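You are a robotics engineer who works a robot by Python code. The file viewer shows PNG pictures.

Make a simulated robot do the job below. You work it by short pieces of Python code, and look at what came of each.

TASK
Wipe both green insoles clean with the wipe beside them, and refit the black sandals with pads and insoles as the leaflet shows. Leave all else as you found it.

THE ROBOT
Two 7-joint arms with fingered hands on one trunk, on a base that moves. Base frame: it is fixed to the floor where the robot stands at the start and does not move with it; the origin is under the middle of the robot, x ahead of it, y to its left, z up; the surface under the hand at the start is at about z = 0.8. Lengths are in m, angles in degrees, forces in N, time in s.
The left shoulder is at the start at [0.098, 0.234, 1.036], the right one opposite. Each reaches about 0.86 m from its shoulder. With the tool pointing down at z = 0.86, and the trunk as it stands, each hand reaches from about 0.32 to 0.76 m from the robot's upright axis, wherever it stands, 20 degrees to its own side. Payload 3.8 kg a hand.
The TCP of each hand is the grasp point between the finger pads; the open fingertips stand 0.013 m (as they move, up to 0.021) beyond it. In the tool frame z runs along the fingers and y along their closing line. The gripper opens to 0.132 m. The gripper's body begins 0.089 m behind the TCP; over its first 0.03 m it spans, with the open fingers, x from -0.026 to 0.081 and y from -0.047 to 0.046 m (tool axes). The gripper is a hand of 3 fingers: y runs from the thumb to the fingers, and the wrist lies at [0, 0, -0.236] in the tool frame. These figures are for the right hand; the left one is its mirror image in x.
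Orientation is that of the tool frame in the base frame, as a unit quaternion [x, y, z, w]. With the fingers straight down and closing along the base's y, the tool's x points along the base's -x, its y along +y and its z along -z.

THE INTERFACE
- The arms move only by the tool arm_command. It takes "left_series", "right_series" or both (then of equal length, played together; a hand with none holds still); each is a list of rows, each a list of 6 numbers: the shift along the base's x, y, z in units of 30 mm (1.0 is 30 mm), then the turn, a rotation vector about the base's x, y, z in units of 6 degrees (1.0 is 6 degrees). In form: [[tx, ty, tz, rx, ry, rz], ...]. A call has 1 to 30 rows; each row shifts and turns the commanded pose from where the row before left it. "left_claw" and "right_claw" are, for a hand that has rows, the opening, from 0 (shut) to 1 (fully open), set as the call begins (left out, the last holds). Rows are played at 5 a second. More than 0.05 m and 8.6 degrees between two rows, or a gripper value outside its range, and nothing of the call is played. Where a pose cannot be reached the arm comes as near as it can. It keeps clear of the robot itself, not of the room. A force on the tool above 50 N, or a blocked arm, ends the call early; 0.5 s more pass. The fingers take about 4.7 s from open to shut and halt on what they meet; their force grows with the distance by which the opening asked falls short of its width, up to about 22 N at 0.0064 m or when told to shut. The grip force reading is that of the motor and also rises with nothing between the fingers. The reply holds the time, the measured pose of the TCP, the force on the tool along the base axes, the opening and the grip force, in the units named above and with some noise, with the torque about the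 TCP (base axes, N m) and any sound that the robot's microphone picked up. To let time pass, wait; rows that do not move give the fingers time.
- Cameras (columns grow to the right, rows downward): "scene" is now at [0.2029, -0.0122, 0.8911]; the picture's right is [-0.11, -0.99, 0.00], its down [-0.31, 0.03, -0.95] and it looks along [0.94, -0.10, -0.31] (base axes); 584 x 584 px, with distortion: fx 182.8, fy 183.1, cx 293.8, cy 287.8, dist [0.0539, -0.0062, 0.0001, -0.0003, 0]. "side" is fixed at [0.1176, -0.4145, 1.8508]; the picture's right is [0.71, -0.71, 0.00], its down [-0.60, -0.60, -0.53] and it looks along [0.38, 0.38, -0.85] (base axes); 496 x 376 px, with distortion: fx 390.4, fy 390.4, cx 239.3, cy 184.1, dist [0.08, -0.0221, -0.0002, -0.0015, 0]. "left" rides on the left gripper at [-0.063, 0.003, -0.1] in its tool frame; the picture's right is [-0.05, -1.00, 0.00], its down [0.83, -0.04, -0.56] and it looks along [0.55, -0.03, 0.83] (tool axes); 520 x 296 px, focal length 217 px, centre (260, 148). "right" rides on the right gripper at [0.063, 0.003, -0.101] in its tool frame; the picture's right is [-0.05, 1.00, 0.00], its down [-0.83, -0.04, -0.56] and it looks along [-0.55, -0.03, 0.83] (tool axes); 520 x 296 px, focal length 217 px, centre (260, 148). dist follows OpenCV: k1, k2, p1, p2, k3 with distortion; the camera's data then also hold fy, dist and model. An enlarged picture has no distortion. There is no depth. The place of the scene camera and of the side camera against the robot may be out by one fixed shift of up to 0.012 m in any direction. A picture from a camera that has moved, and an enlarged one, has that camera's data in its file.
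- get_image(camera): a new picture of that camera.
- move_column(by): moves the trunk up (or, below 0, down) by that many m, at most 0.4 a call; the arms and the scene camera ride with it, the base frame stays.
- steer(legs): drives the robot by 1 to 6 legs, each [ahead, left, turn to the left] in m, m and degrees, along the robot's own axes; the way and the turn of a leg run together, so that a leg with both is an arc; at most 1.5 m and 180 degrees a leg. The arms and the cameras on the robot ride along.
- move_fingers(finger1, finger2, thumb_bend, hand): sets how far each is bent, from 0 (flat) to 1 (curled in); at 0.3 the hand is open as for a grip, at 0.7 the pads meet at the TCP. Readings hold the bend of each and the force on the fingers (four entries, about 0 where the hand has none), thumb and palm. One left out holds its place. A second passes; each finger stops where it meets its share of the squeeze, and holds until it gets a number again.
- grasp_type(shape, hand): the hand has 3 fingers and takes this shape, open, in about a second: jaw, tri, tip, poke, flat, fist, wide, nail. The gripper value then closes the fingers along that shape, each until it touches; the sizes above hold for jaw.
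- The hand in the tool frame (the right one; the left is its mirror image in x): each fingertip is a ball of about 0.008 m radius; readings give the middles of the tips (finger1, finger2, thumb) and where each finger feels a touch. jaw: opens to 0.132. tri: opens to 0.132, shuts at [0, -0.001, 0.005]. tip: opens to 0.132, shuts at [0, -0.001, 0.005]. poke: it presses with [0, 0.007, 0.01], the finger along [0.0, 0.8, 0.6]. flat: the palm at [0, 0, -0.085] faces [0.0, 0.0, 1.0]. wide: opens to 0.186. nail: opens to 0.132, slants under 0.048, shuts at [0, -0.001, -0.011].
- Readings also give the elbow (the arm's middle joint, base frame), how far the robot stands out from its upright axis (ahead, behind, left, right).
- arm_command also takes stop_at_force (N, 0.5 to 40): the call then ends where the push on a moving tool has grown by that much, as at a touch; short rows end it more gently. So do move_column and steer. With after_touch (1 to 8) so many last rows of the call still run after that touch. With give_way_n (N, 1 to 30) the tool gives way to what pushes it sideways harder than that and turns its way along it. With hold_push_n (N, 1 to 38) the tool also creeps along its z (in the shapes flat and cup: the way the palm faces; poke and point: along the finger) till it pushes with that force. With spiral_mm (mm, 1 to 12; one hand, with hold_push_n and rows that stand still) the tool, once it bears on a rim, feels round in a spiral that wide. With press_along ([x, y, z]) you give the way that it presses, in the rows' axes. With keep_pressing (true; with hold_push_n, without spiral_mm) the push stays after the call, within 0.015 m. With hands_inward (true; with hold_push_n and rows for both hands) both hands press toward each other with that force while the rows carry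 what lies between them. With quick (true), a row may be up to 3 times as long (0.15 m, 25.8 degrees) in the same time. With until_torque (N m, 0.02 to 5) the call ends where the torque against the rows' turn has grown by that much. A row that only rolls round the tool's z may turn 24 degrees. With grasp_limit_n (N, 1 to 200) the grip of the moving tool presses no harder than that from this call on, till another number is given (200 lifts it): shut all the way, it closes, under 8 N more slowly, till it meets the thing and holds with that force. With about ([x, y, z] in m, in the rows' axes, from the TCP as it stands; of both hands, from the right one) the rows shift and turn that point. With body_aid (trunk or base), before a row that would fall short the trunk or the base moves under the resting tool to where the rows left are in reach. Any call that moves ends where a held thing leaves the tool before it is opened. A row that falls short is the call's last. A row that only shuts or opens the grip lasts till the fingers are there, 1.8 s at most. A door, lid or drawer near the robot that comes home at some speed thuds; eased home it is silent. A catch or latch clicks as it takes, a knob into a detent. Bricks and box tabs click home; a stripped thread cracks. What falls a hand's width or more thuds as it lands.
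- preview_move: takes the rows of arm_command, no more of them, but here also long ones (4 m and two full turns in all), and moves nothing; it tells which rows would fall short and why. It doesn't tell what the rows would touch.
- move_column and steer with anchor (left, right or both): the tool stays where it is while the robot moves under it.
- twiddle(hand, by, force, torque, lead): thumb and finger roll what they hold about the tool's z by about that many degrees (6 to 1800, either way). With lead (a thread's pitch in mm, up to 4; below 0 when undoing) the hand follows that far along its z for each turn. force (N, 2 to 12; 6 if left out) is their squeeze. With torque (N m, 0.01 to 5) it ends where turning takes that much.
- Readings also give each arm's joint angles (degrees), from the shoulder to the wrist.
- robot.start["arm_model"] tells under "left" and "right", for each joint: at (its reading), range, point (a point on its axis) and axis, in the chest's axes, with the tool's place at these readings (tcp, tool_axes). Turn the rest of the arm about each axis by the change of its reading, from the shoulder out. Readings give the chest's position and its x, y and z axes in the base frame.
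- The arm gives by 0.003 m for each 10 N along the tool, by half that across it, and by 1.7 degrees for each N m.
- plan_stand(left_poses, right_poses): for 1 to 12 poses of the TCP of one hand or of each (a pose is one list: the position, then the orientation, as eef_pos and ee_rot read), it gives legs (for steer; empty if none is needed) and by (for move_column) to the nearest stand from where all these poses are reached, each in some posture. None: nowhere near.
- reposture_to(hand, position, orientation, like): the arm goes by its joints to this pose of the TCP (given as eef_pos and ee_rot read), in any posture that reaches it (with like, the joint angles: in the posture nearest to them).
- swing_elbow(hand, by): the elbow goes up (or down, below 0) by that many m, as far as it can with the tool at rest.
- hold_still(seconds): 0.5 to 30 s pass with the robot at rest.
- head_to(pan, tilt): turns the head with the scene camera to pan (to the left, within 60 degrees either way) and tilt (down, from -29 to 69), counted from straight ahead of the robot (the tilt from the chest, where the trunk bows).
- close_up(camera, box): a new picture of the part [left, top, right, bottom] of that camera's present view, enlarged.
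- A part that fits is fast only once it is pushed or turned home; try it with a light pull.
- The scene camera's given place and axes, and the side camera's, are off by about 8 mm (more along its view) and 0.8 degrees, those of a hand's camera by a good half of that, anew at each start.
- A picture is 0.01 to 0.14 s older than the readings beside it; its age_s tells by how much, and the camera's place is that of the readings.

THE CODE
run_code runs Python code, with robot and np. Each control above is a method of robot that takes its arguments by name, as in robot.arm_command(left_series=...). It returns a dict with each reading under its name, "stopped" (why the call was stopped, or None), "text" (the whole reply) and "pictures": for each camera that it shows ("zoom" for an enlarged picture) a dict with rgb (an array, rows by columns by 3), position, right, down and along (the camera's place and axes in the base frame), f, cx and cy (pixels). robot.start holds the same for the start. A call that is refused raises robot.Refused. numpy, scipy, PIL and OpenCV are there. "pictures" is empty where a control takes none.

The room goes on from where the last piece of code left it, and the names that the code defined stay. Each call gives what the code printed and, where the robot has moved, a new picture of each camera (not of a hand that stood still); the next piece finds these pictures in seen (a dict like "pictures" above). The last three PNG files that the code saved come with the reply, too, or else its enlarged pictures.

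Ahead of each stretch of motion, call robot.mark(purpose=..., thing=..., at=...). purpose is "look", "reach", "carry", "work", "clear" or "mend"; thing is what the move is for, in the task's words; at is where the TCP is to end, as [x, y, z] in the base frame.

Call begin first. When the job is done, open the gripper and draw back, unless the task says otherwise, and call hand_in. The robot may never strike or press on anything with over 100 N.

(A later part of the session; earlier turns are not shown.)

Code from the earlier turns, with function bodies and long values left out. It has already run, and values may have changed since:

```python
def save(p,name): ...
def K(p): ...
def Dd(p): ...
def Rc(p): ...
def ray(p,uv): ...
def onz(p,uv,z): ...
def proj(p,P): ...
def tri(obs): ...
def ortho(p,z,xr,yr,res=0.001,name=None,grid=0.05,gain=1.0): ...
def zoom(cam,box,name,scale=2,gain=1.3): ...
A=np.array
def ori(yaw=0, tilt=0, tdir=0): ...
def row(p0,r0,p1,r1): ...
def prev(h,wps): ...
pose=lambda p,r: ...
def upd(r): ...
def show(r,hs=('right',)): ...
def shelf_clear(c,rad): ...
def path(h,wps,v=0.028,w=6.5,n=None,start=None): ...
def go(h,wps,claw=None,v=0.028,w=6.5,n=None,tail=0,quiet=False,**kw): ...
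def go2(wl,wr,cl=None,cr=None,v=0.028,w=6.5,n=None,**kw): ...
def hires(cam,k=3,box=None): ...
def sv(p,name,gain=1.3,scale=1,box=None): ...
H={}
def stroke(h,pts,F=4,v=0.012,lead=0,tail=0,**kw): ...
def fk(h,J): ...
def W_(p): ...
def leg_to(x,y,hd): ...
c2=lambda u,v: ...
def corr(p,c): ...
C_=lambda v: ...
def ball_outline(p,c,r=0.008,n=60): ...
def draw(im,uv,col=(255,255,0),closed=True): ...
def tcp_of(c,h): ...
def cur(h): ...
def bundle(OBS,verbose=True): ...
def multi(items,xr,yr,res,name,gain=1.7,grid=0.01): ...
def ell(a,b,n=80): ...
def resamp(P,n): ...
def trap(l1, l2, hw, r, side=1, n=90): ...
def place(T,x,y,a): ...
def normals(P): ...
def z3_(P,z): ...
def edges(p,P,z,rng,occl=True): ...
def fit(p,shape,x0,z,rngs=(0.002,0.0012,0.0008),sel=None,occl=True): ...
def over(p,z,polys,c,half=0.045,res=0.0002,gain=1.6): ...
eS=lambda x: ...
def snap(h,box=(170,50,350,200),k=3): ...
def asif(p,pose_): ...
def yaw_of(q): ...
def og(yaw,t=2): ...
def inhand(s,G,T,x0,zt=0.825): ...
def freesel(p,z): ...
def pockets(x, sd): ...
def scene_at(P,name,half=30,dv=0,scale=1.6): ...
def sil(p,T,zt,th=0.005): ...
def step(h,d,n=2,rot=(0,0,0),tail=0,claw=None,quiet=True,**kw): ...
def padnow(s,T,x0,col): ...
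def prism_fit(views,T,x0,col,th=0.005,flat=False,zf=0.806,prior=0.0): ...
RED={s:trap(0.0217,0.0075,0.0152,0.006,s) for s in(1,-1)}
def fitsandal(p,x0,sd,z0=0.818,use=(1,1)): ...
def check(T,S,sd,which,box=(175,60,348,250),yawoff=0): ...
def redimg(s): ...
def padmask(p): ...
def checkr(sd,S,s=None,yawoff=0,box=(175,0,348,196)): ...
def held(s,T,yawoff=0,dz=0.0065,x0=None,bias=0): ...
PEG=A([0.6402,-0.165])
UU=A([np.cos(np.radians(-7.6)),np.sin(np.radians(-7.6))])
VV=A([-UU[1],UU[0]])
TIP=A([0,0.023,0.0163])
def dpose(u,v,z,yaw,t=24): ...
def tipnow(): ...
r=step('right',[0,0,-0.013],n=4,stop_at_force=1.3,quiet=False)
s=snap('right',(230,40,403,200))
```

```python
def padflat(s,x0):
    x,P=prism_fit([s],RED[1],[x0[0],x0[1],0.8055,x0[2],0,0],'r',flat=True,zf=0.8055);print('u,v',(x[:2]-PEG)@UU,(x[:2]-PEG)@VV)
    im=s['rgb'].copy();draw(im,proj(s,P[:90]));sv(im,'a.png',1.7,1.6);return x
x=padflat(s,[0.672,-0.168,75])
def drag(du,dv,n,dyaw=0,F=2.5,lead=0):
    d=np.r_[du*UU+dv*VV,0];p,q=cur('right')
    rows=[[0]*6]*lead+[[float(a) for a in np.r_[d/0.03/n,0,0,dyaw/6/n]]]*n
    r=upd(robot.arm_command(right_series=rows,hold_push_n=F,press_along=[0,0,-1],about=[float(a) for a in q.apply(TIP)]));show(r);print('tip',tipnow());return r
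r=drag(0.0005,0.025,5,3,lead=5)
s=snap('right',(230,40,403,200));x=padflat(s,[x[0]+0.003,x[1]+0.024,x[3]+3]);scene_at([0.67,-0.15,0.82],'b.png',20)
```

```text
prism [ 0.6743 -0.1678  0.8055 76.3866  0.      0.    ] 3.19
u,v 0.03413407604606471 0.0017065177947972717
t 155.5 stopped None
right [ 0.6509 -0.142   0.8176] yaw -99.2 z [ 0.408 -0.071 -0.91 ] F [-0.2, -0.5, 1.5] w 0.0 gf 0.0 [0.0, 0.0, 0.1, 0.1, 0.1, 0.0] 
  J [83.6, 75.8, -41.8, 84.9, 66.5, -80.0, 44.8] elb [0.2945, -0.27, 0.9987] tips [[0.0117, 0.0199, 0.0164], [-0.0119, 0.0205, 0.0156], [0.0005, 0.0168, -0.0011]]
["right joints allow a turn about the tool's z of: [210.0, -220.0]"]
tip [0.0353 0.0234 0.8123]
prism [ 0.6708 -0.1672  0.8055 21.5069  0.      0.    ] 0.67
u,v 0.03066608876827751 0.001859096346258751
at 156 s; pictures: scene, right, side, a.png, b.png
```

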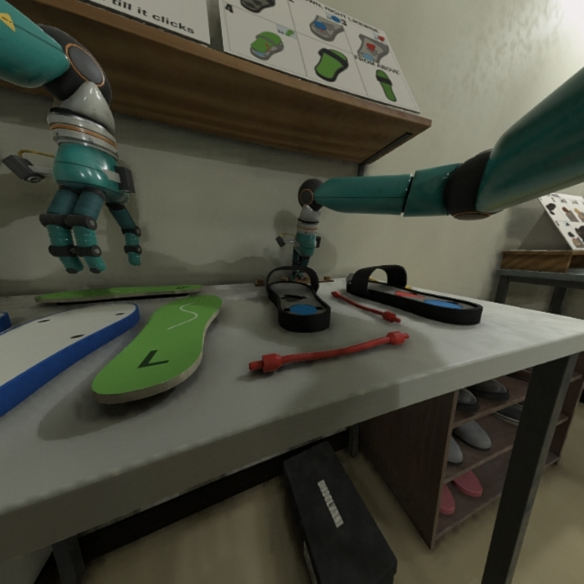

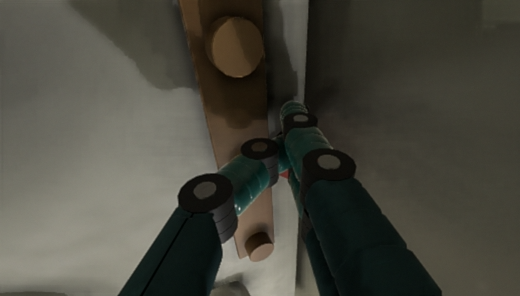

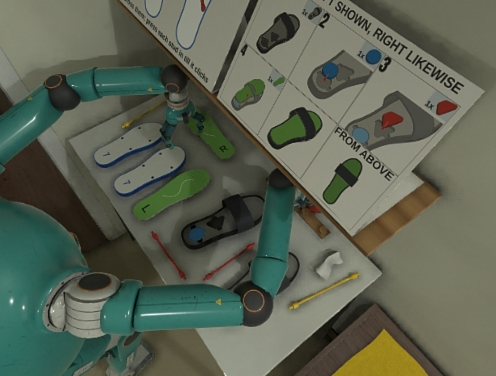

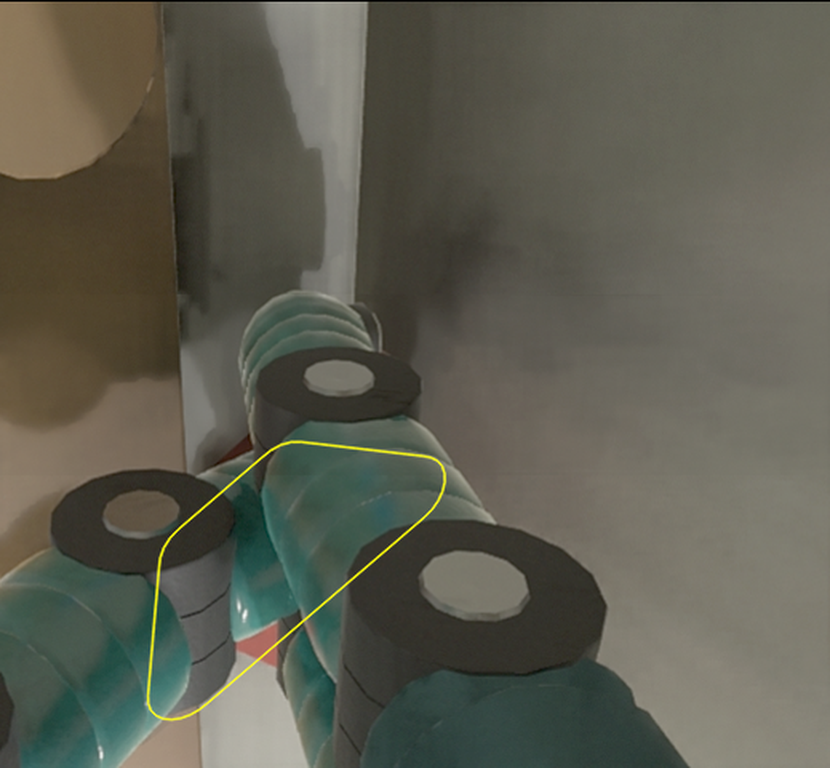

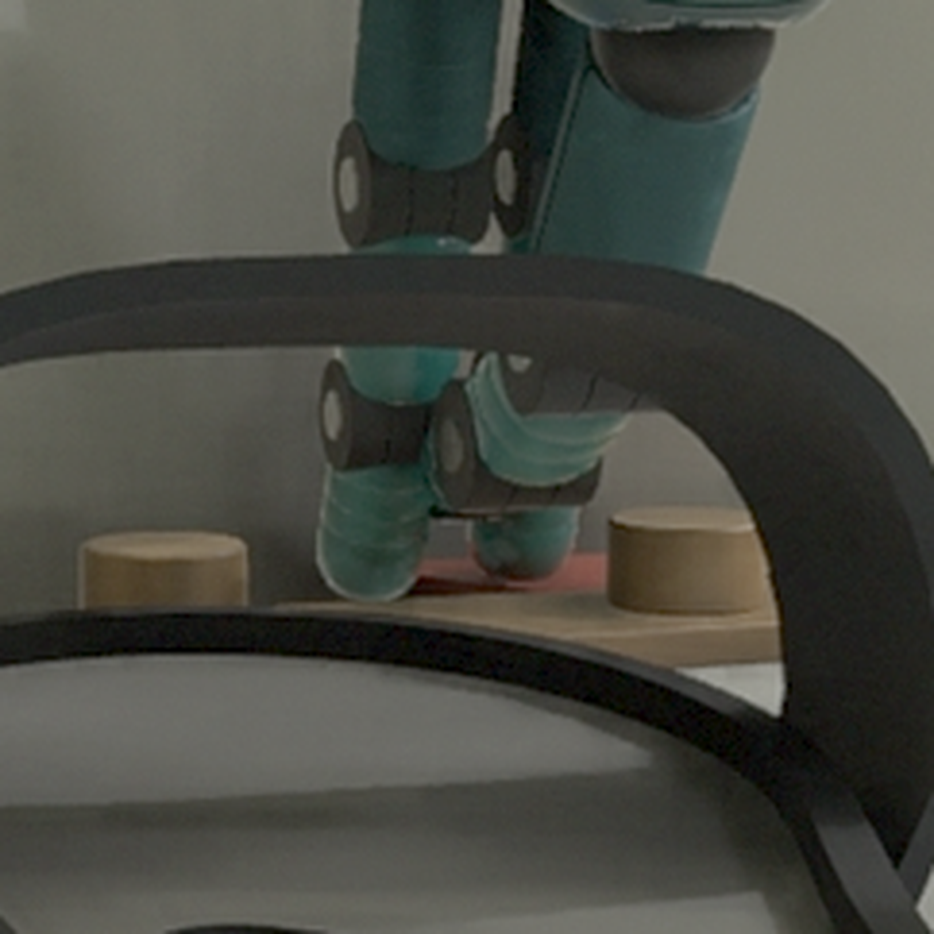

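```python
r=upd(robot.move_fingers(thumb_bend=1.0,hand='right'));show(r)
r=upd(robot.arm_command(right_series=[[0]*6]*4,hold_push_n=3,press_along=[0,0,-1]));show(r);print(tipnow())
s=snap('right',(200,40,373,230));sv(s,'a.png',1.7,1.5);scene_at([0.67,-0.15,0.82],'b.png',20)
```

```text
t 156.8 stopped None
right [ 0.6492 -0.1403  0.8169] yaw -99.2 z [ 0.409 -0.069 -0.91 ] F [0.2, -1.3, 2.8] w 0.0058 gf 1.6 [0.0, 2.7, 0.0, 0.1, 0.1, 0.0] 
  J [83.6, 75.7, -41.8, 85.0, 66.5, -80.0, 44.8] elb [0.2964, -0.2735, 0.9991] tips [[0.0113, 0.0108, 0.0153], [-0.0117, 0.02, 0.016], [0.0, 0.0076, -0.0018]]
['left_mean force: [-0.08, -0.08, -0.03]', 'right_mean force: [0.31, -0.52, 2.84]', 'right_touch: [-, [-0.011, 0.0166, 0.0219], -]']
t 158.1 stopped None
right [ 0.6492 -0.1403  0.8168] yaw -99.2 z [ 0.409 -0.069 -0.91 ] F [-0.6, 0.2, 2.0] w 0.0053 gf 1.4 [0.0, 2.7, 0.0, 0.0, 0.0, 0.1] 
  J [83.6, 75.7, -41.8, 85.0, 66.5, -80.0, 44.8] elb [0.2964, -0.2735, 0.9991] tips [[0.0117, 0.0128, 0.0154], [-0.0117, 0.02, 0.016], [0.0002, 0.011, -0.0024]]
['left_mean force: [0.02, -0.17, 0.05]', 'right_mean force: [0.28, -0.45, 2.94]', 'right_touch: [-, [-0.0113, 0.0183, 0.0207], -]', "right joints allow a turn about the tool's z of: [210.0, -220.0]"]
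[0.0333 0.0249 0.8115]
at 158 s; pictures: scene, right, side, a.png, b.png
```

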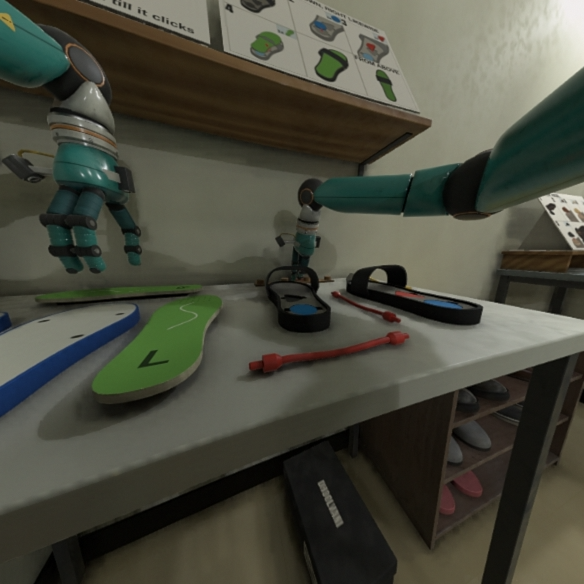

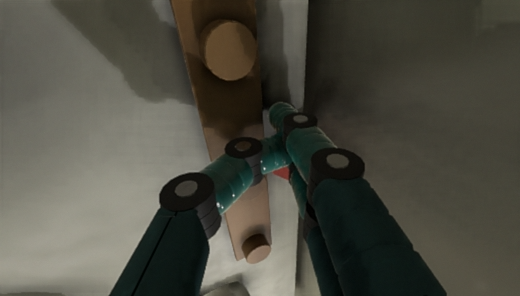

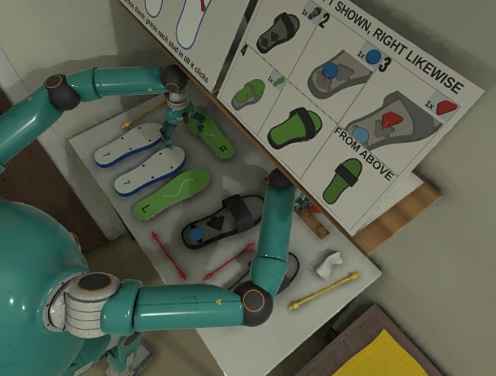

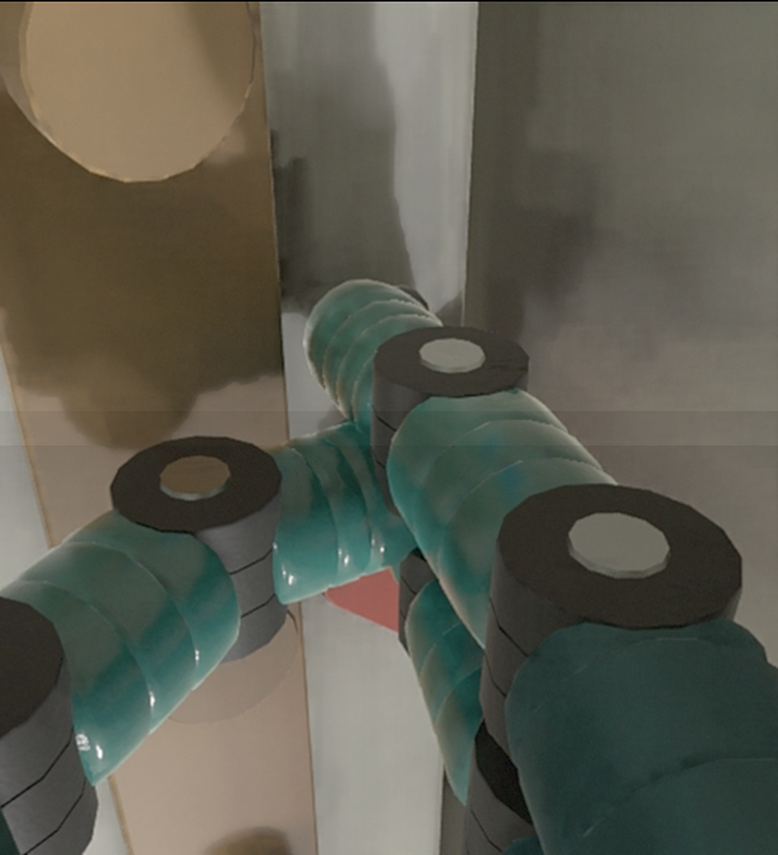

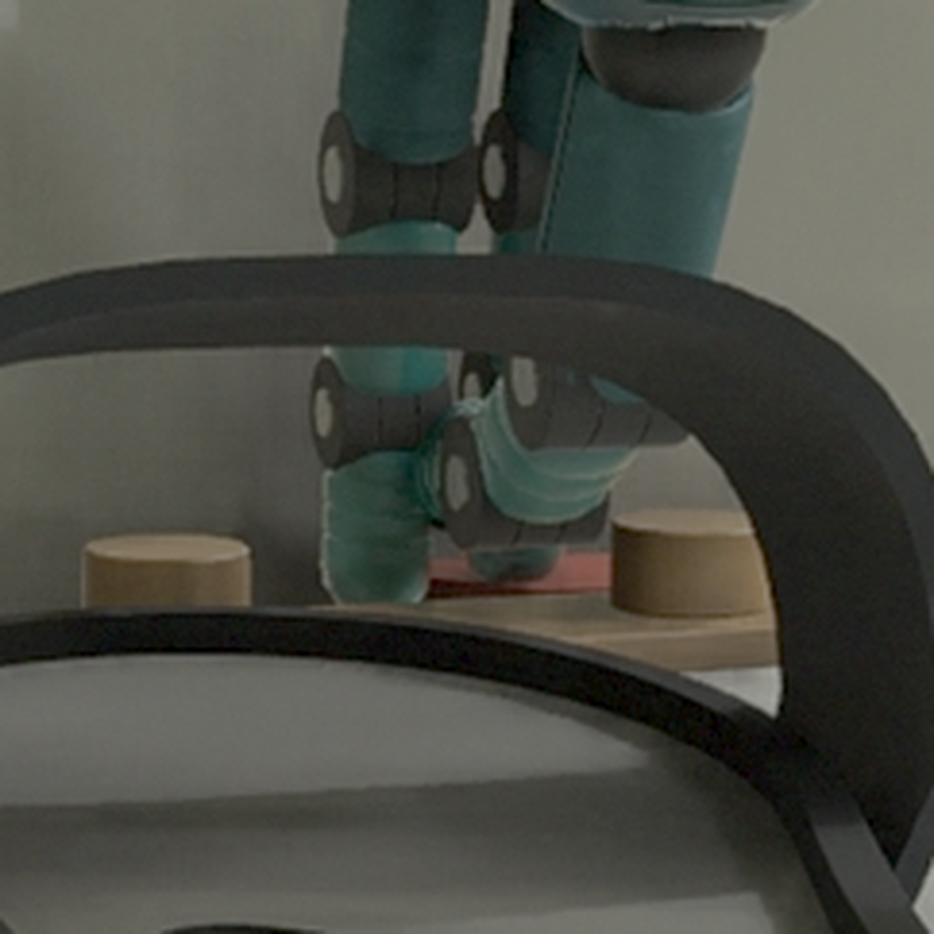

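```python
za=zoom('side',[280,185,345,235],'c.png',2,1.5)
r=drag(-0.001,0.014,4,0,F=3)
s=snap('right',(200,40,373,230));sv(s,'a.png',1.7,1.5);scene_at([0.67,-0.15,0.82],'b.png',20)
```

```text
t 159.4 stopped None
right [ 0.65   -0.1261  0.8172] yaw -99.1 z [ 0.406 -0.069 -0.911] F [0.5, 0.2, 0.5] w 0.0052 gf 0.5 [0.1, 1.1, 0.1, 0.0, 0.1, 0.0] 
  J [84.5, 74.2, -42.2, 85.5, 65.5, -81.1, 46.4] elb [0.3004, -0.2654, 0.9916] tips [[0.0117, 0.0128, 0.0154], [-0.0117, 0.02, 0.016], [0.0002, 0.011, -0.0024]]
['right_touch: [-, [-0.0132, 0.0209, 0.017], -]', "right joints allow a turn about the tool's z of: [210.0, -220.0]"]
tip [0.0323 0.039  0.8118]
at 160 s; pictures: scene, right, side, c.png, a.png, b.png
```

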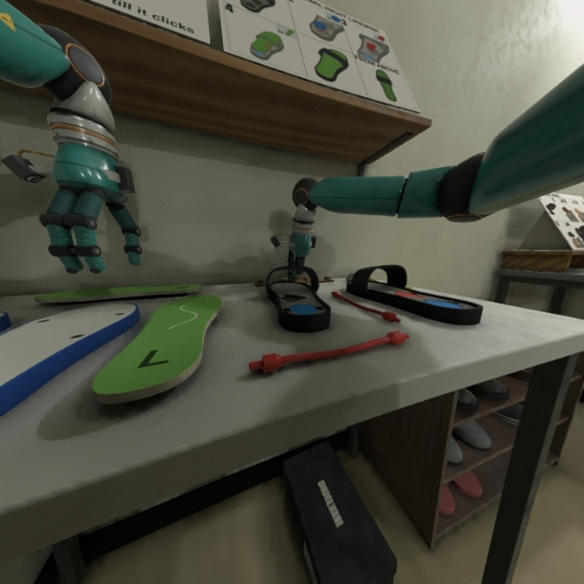

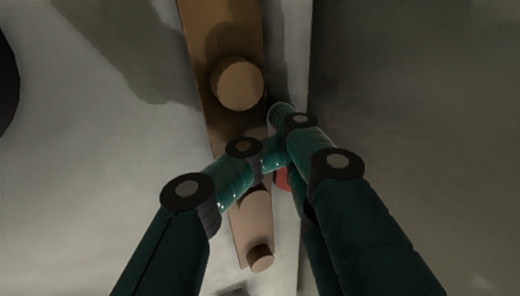

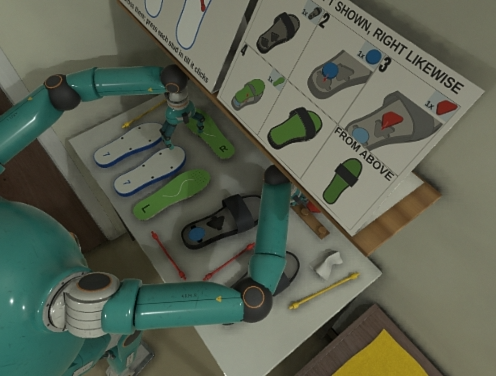

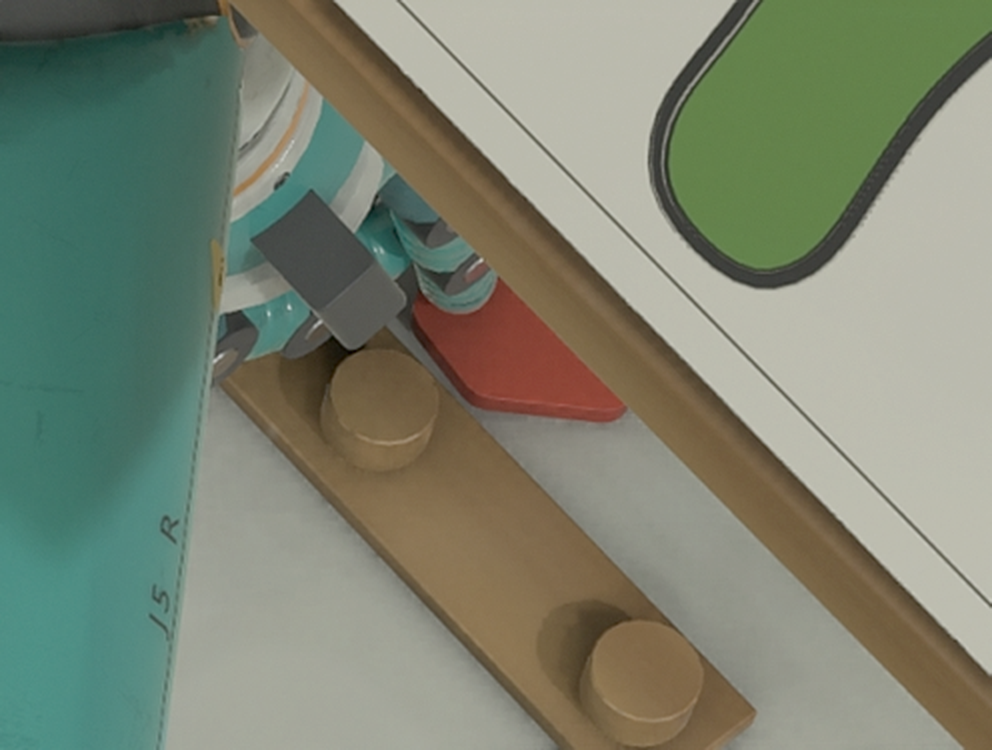

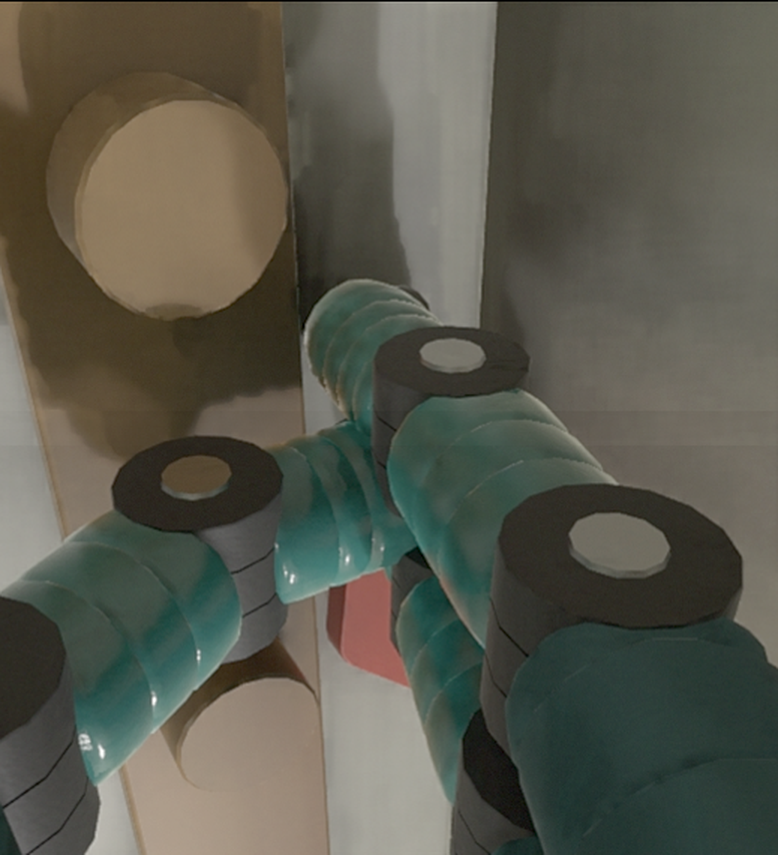

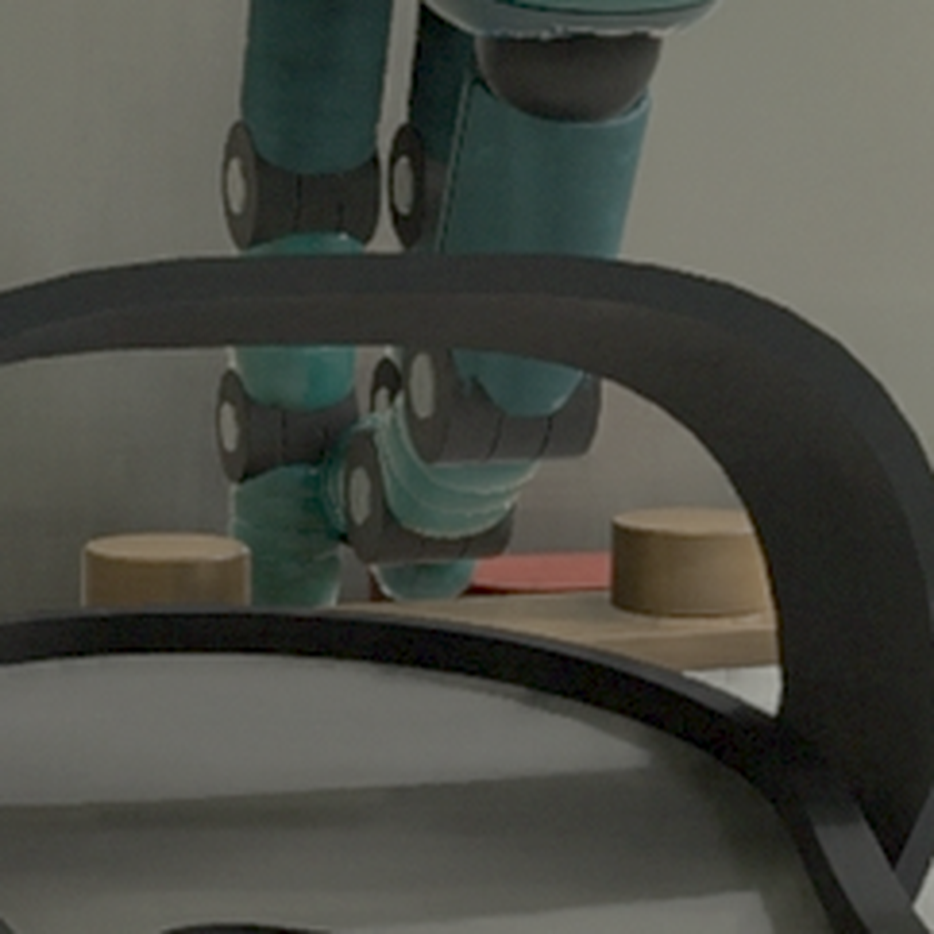

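```python
r=step('right',np.r_[0.002*VV,0.02],n=3)
s=snap('right',(200,40,373,230));sv(s,'a.png',1.7,1.5)
r=go('right',[([0.635,-0.15,0.868],ori(-80,20,-8)),([0.625,-0.215,0.868],ori(-7.6,18,-7.6))])
r=upd(robot.grasp_type(shape='poke',hand='right'));show(r)
s=snap('right',(170,20,400,200));H['d1']=s;sv(s,'b.png',1.6,1.4);scene_at(cur('right')[0]+[0,0,0.03],'c.png',48)
```

```text
t 160.5 None [ 0.6525 -0.1256  0.8364] F [0.4, 0.2, -0.3] w 0.0052 [0.1, 0.0, 0.0, 0.0, 0.1, 0.0]
t 164.2 stopped None
right [ 0.6226 -0.2147  0.868 ] yaw -7.7 z [ 0.309 -0.043 -0.95 ] F [0.3, 0.2, -0.3] w 0.005 gf 0.0 [0.1, 0.0, 0.1, 0.0, 0.0, 0.1] 
  J [87.1, 84.9, -42.7, 78.7, 80.2, -84.7, -59.0] elb [0.2684, -0.2972, 1.0412] tips [[0.0117, 0.0128, 0.0154], [-0.0117, 0.02, 0.016], [0.0004, 0.0117, -0.0018]]
["right joints allow a turn about the tool's z of: [230.0, -110.0]"]
t 165.1 stopped None
right [ 0.6226 -0.2145  0.868 ] yaw -7.8 z [ 0.309 -0.043 -0.95 ] F [0.3, 0.8, 0.2] w 0.0002 gf 0.0 [0.0, 0.1, 0.1, 0.1, 0.0, 0.0] 
  J [87.1, 84.9, -42.7, 78.7, 80.2, -84.7, -58.9] elb [0.2684, -0.2972, 1.0412] tips [[0.0126, 0.015, -0.0193], [-0.0124, 0.0164, -0.0191], [0.0002, 0.0226, -0.0144]]
at 165 s; pictures: scene, right, side, a.png, b.png, c.png
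```

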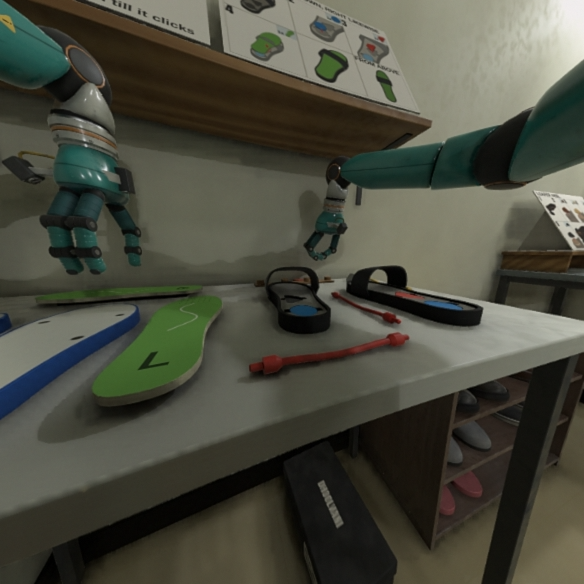

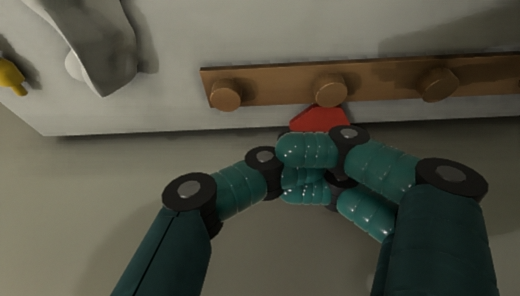

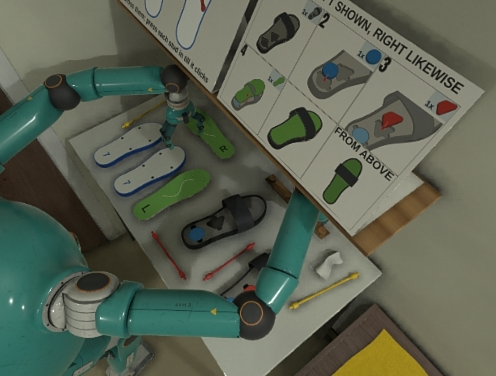

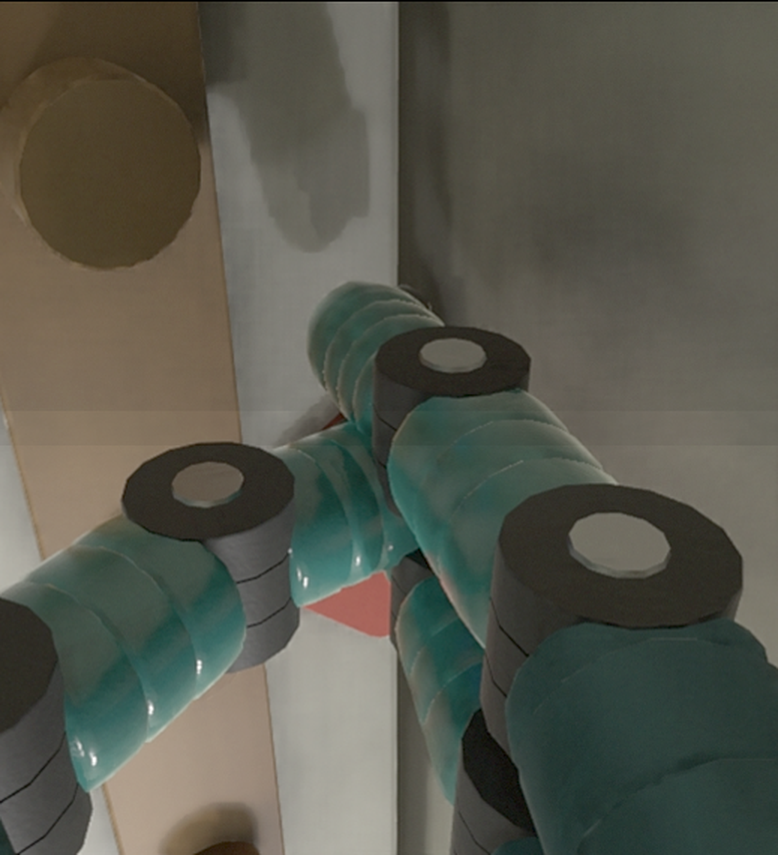

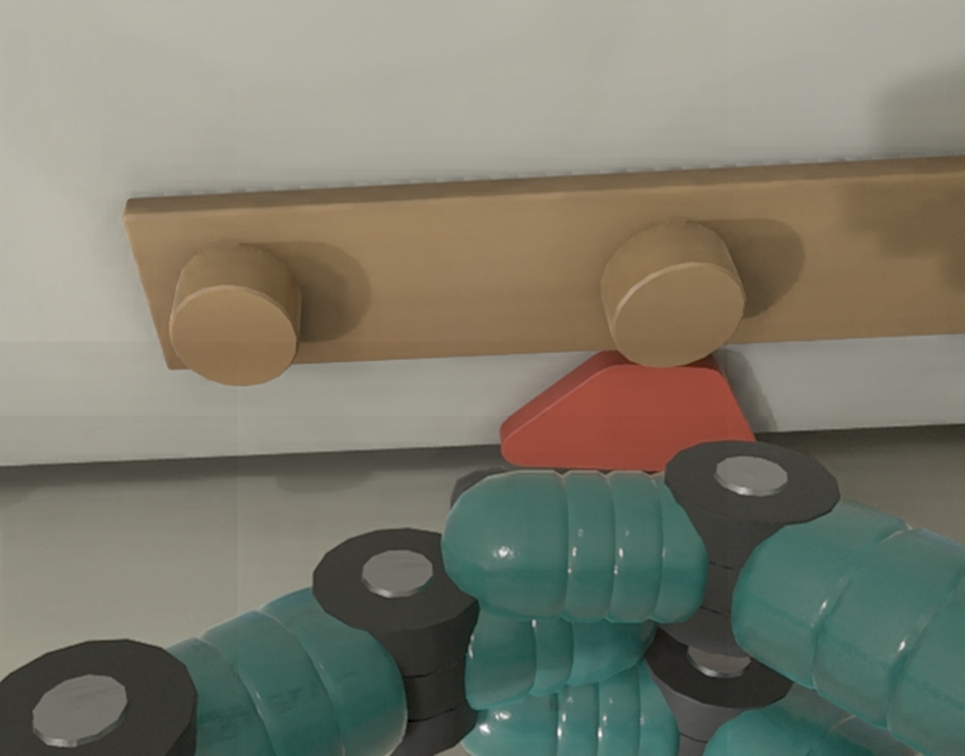

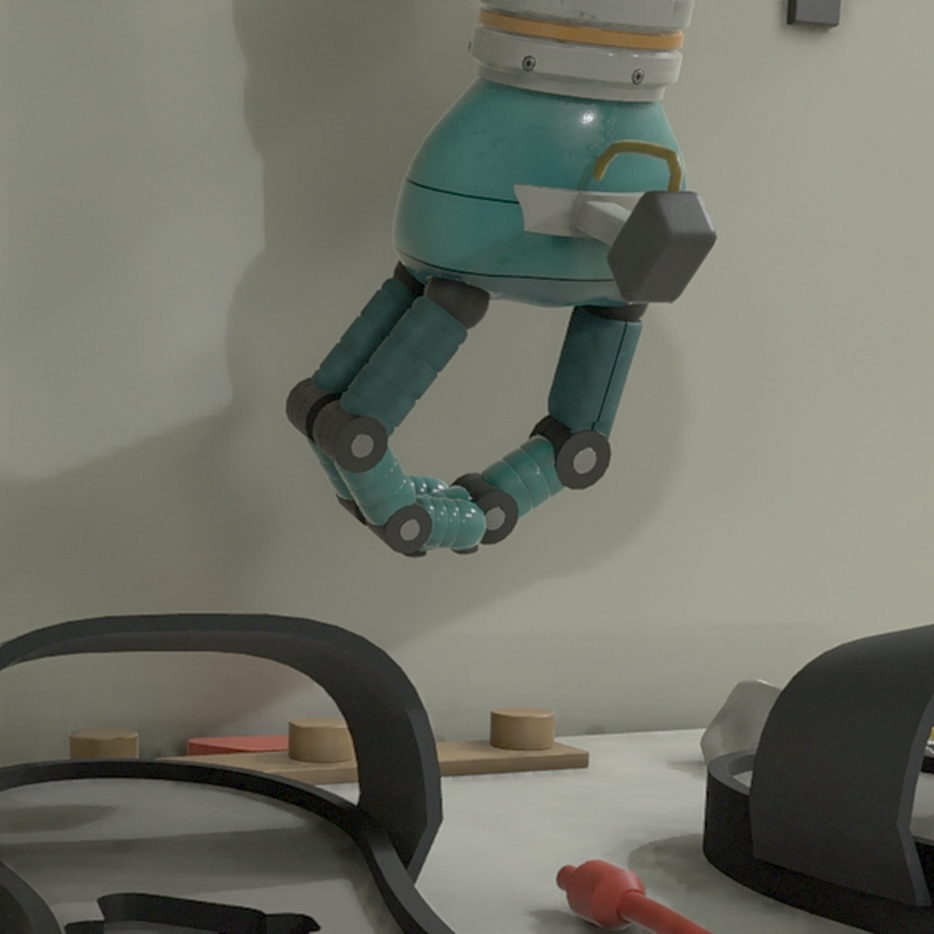

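```python
r=upd(robot.move_fingers(finger1=0.0,finger2=0.0,thumb_bend=0.7,hand='right'));show(r);print(r['right_bend'])
s=snap('right',(170,20,400,200));H['d2']=s;x=padflat(s,[0.675,-0.166,76]);scene_at(cur('right')[0]+[0,0.03,0.02],'c.png',48)
```

```text
t 166.2 stopped None
right [ 0.6227 -0.2145  0.868 ] yaw -7.8 z [ 0.309 -0.043 -0.95 ] F [-0.1, 0.0, -1.2] w 0.0002 gf 0.0 [0.0, 0.0, 0.1, 0.0, 0.1, 0.0] 
  J [87.1, 84.9, -42.7, 78.7, 80.2, -84.7, -58.9] elb [0.2684, -0.2972, 1.0412] tips [[0.0118, 0.0154, -0.0183], [-0.0116, 0.0169, -0.017], [-0.0001, 0.0247, -0.0176]]
['left_mean force: [-0.16, 0.1, 0.05]', 'right_mean force: [0.14, -0.21, -0.03]']
[0.72, 0.72, 1.0]
prism [ 0.6742 -0.1674  0.8055 76.0989  0.      0.    ] 1.05
u,v 0.03400301233480289 0.002079958701370489
at 166 s; pictures: scene, side, a.png, c.png
```

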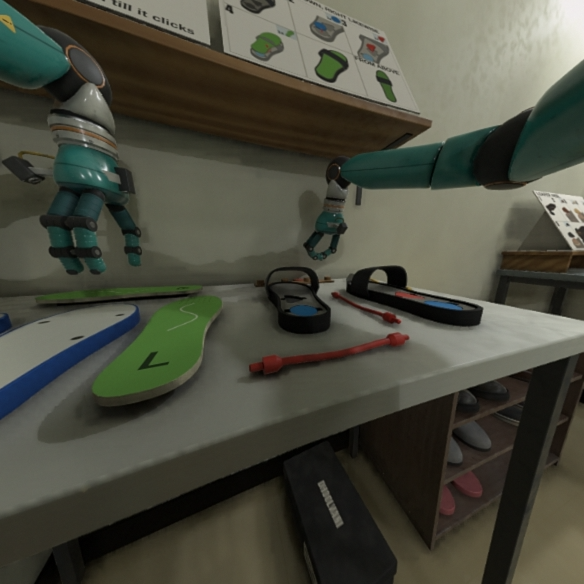

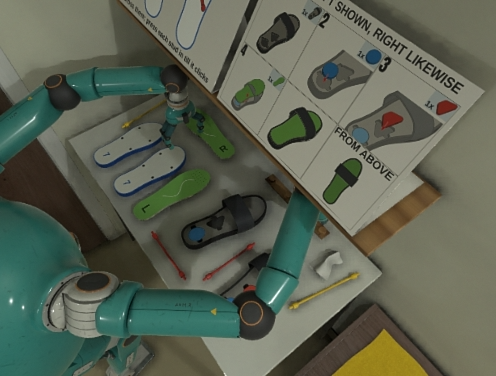

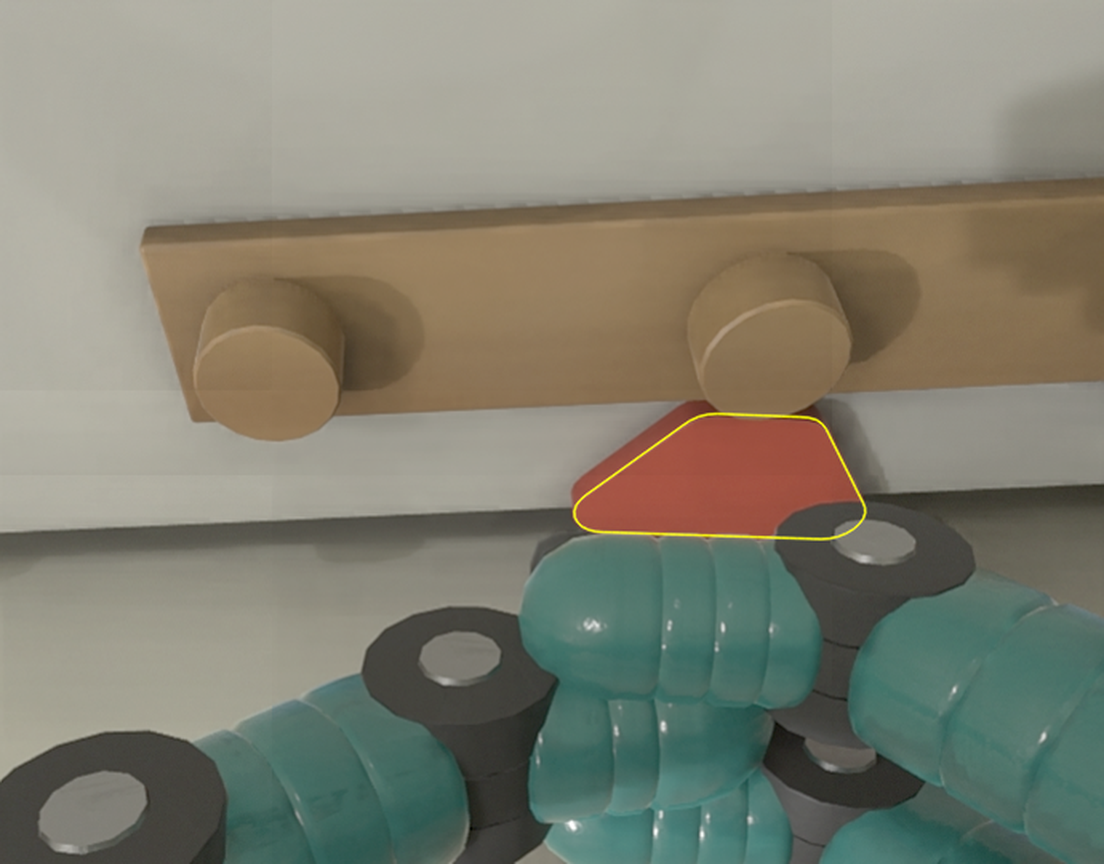

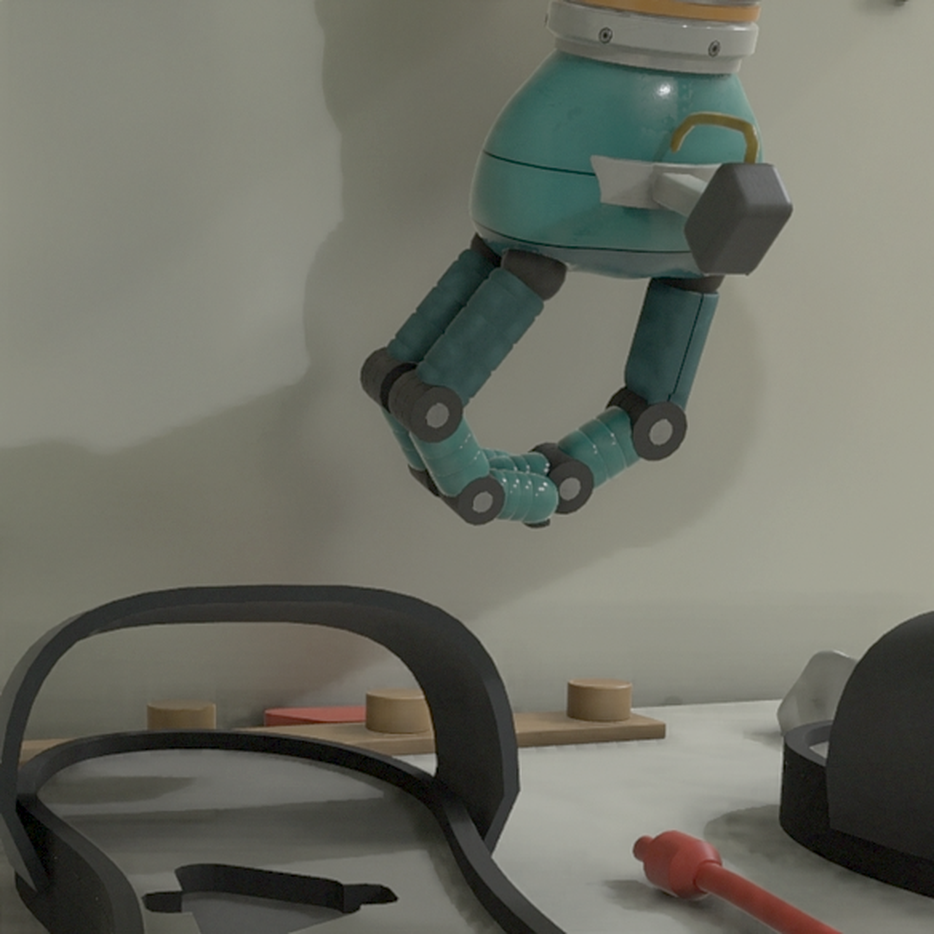

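```python
r=upd(robot.grasp_type(shape='jaw',hand='right'));show(r);print(r['right_bend'])
scene_at(cur('right')[0]+[0,0.0,0.02],'c.png',48)
```

```text
t 167.1 stopped None
right [ 0.6227 -0.2145  0.868 ] yaw -7.8 z [ 0.309 -0.043 -0.95 ] F [0.1, 0.1, -0.5] w 0.1315 gf 0.0 [0.0, 0.1, 0.0, 0.1, 0.0, 0.0] 
  J [87.1, 84.9, -42.7, 78.7, 80.2, -84.7, -58.9] elb [0.2684, -0.2972, 1.0412] tips [[0.0121, 0.0726, 0.0044], [-0.0121, 0.074, 0.0053], [-0.0002, -0.0699, 0.006]]
[0.31, 0.3, 0.31]
at 167 s; pictures: scene, right, side, c.png
```

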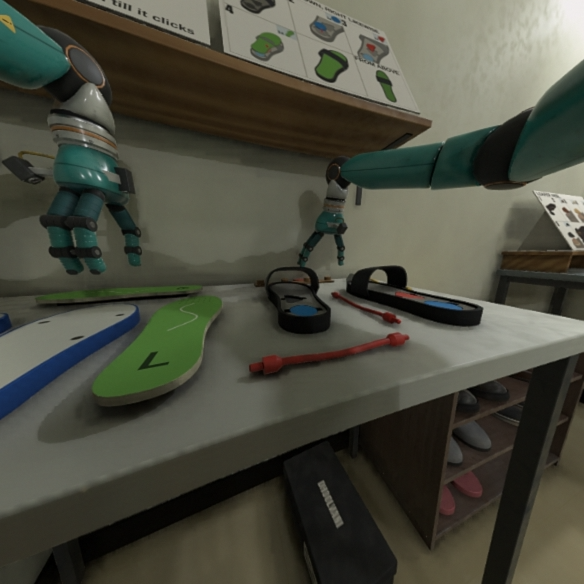

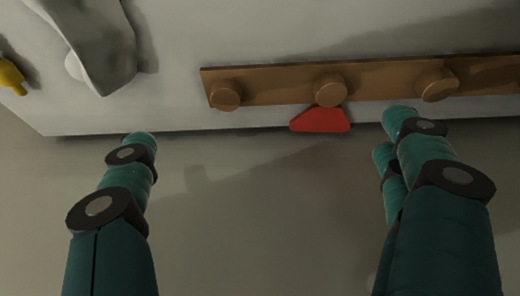

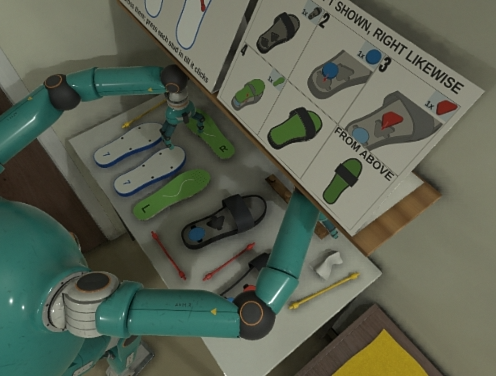

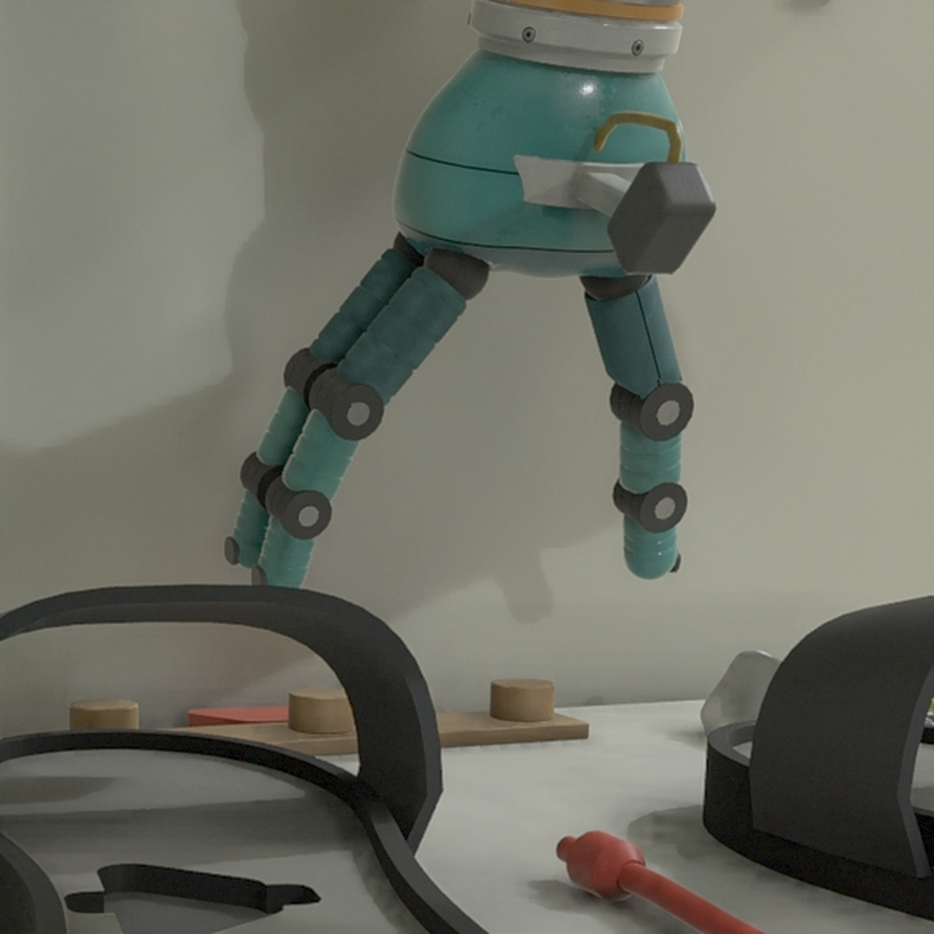

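```python
zs=robot.close_up(camera='scene',box=[275,205,372,302])['pictures']['zoom'];sv(zs,'a.png',1.7,1.6)
s=snap('right',(120,70,380,215));H['d3']=s;sv(s,'b.png',1.6,1.5)
r=upd(robot.move_fingers(finger1=0.08,finger2=0.08,thumb_bend=0.7,hand='right'));show(r);print(r['right_bend'])
scene_at(cur('right')[0]+[0,0.03,0.02],'c.png',48)
```

```text
t 168.4 stopped None
right [ 0.6227 -0.2145  0.868 ] yaw -7.8 z [ 0.309 -0.043 -0.95 ] F [0.4, -0.8, -1.0] w 0.1344 gf 0.0 [0.0, 0.0, 0.0, 0.0, 0.1, 0.0] 
  J [87.1, 84.9, -42.7, 78.7, 80.2, -84.7, -58.9] elb [0.2684, -0.2972, 1.0412] tips [[0.0124, 0.0914, -0.0033], [-0.0112, 0.089, -0.0035], [0.0002, -0.0581, 0.0114]]
['left_mean force: [0.2, -0.04, 0.21]', 'right_mean force: [0.02, 0.13, 0.12]']
[0.14, 0.14, 0.26]
at 168 s; pictures: scene, side, a.png, b.png, c.png
```

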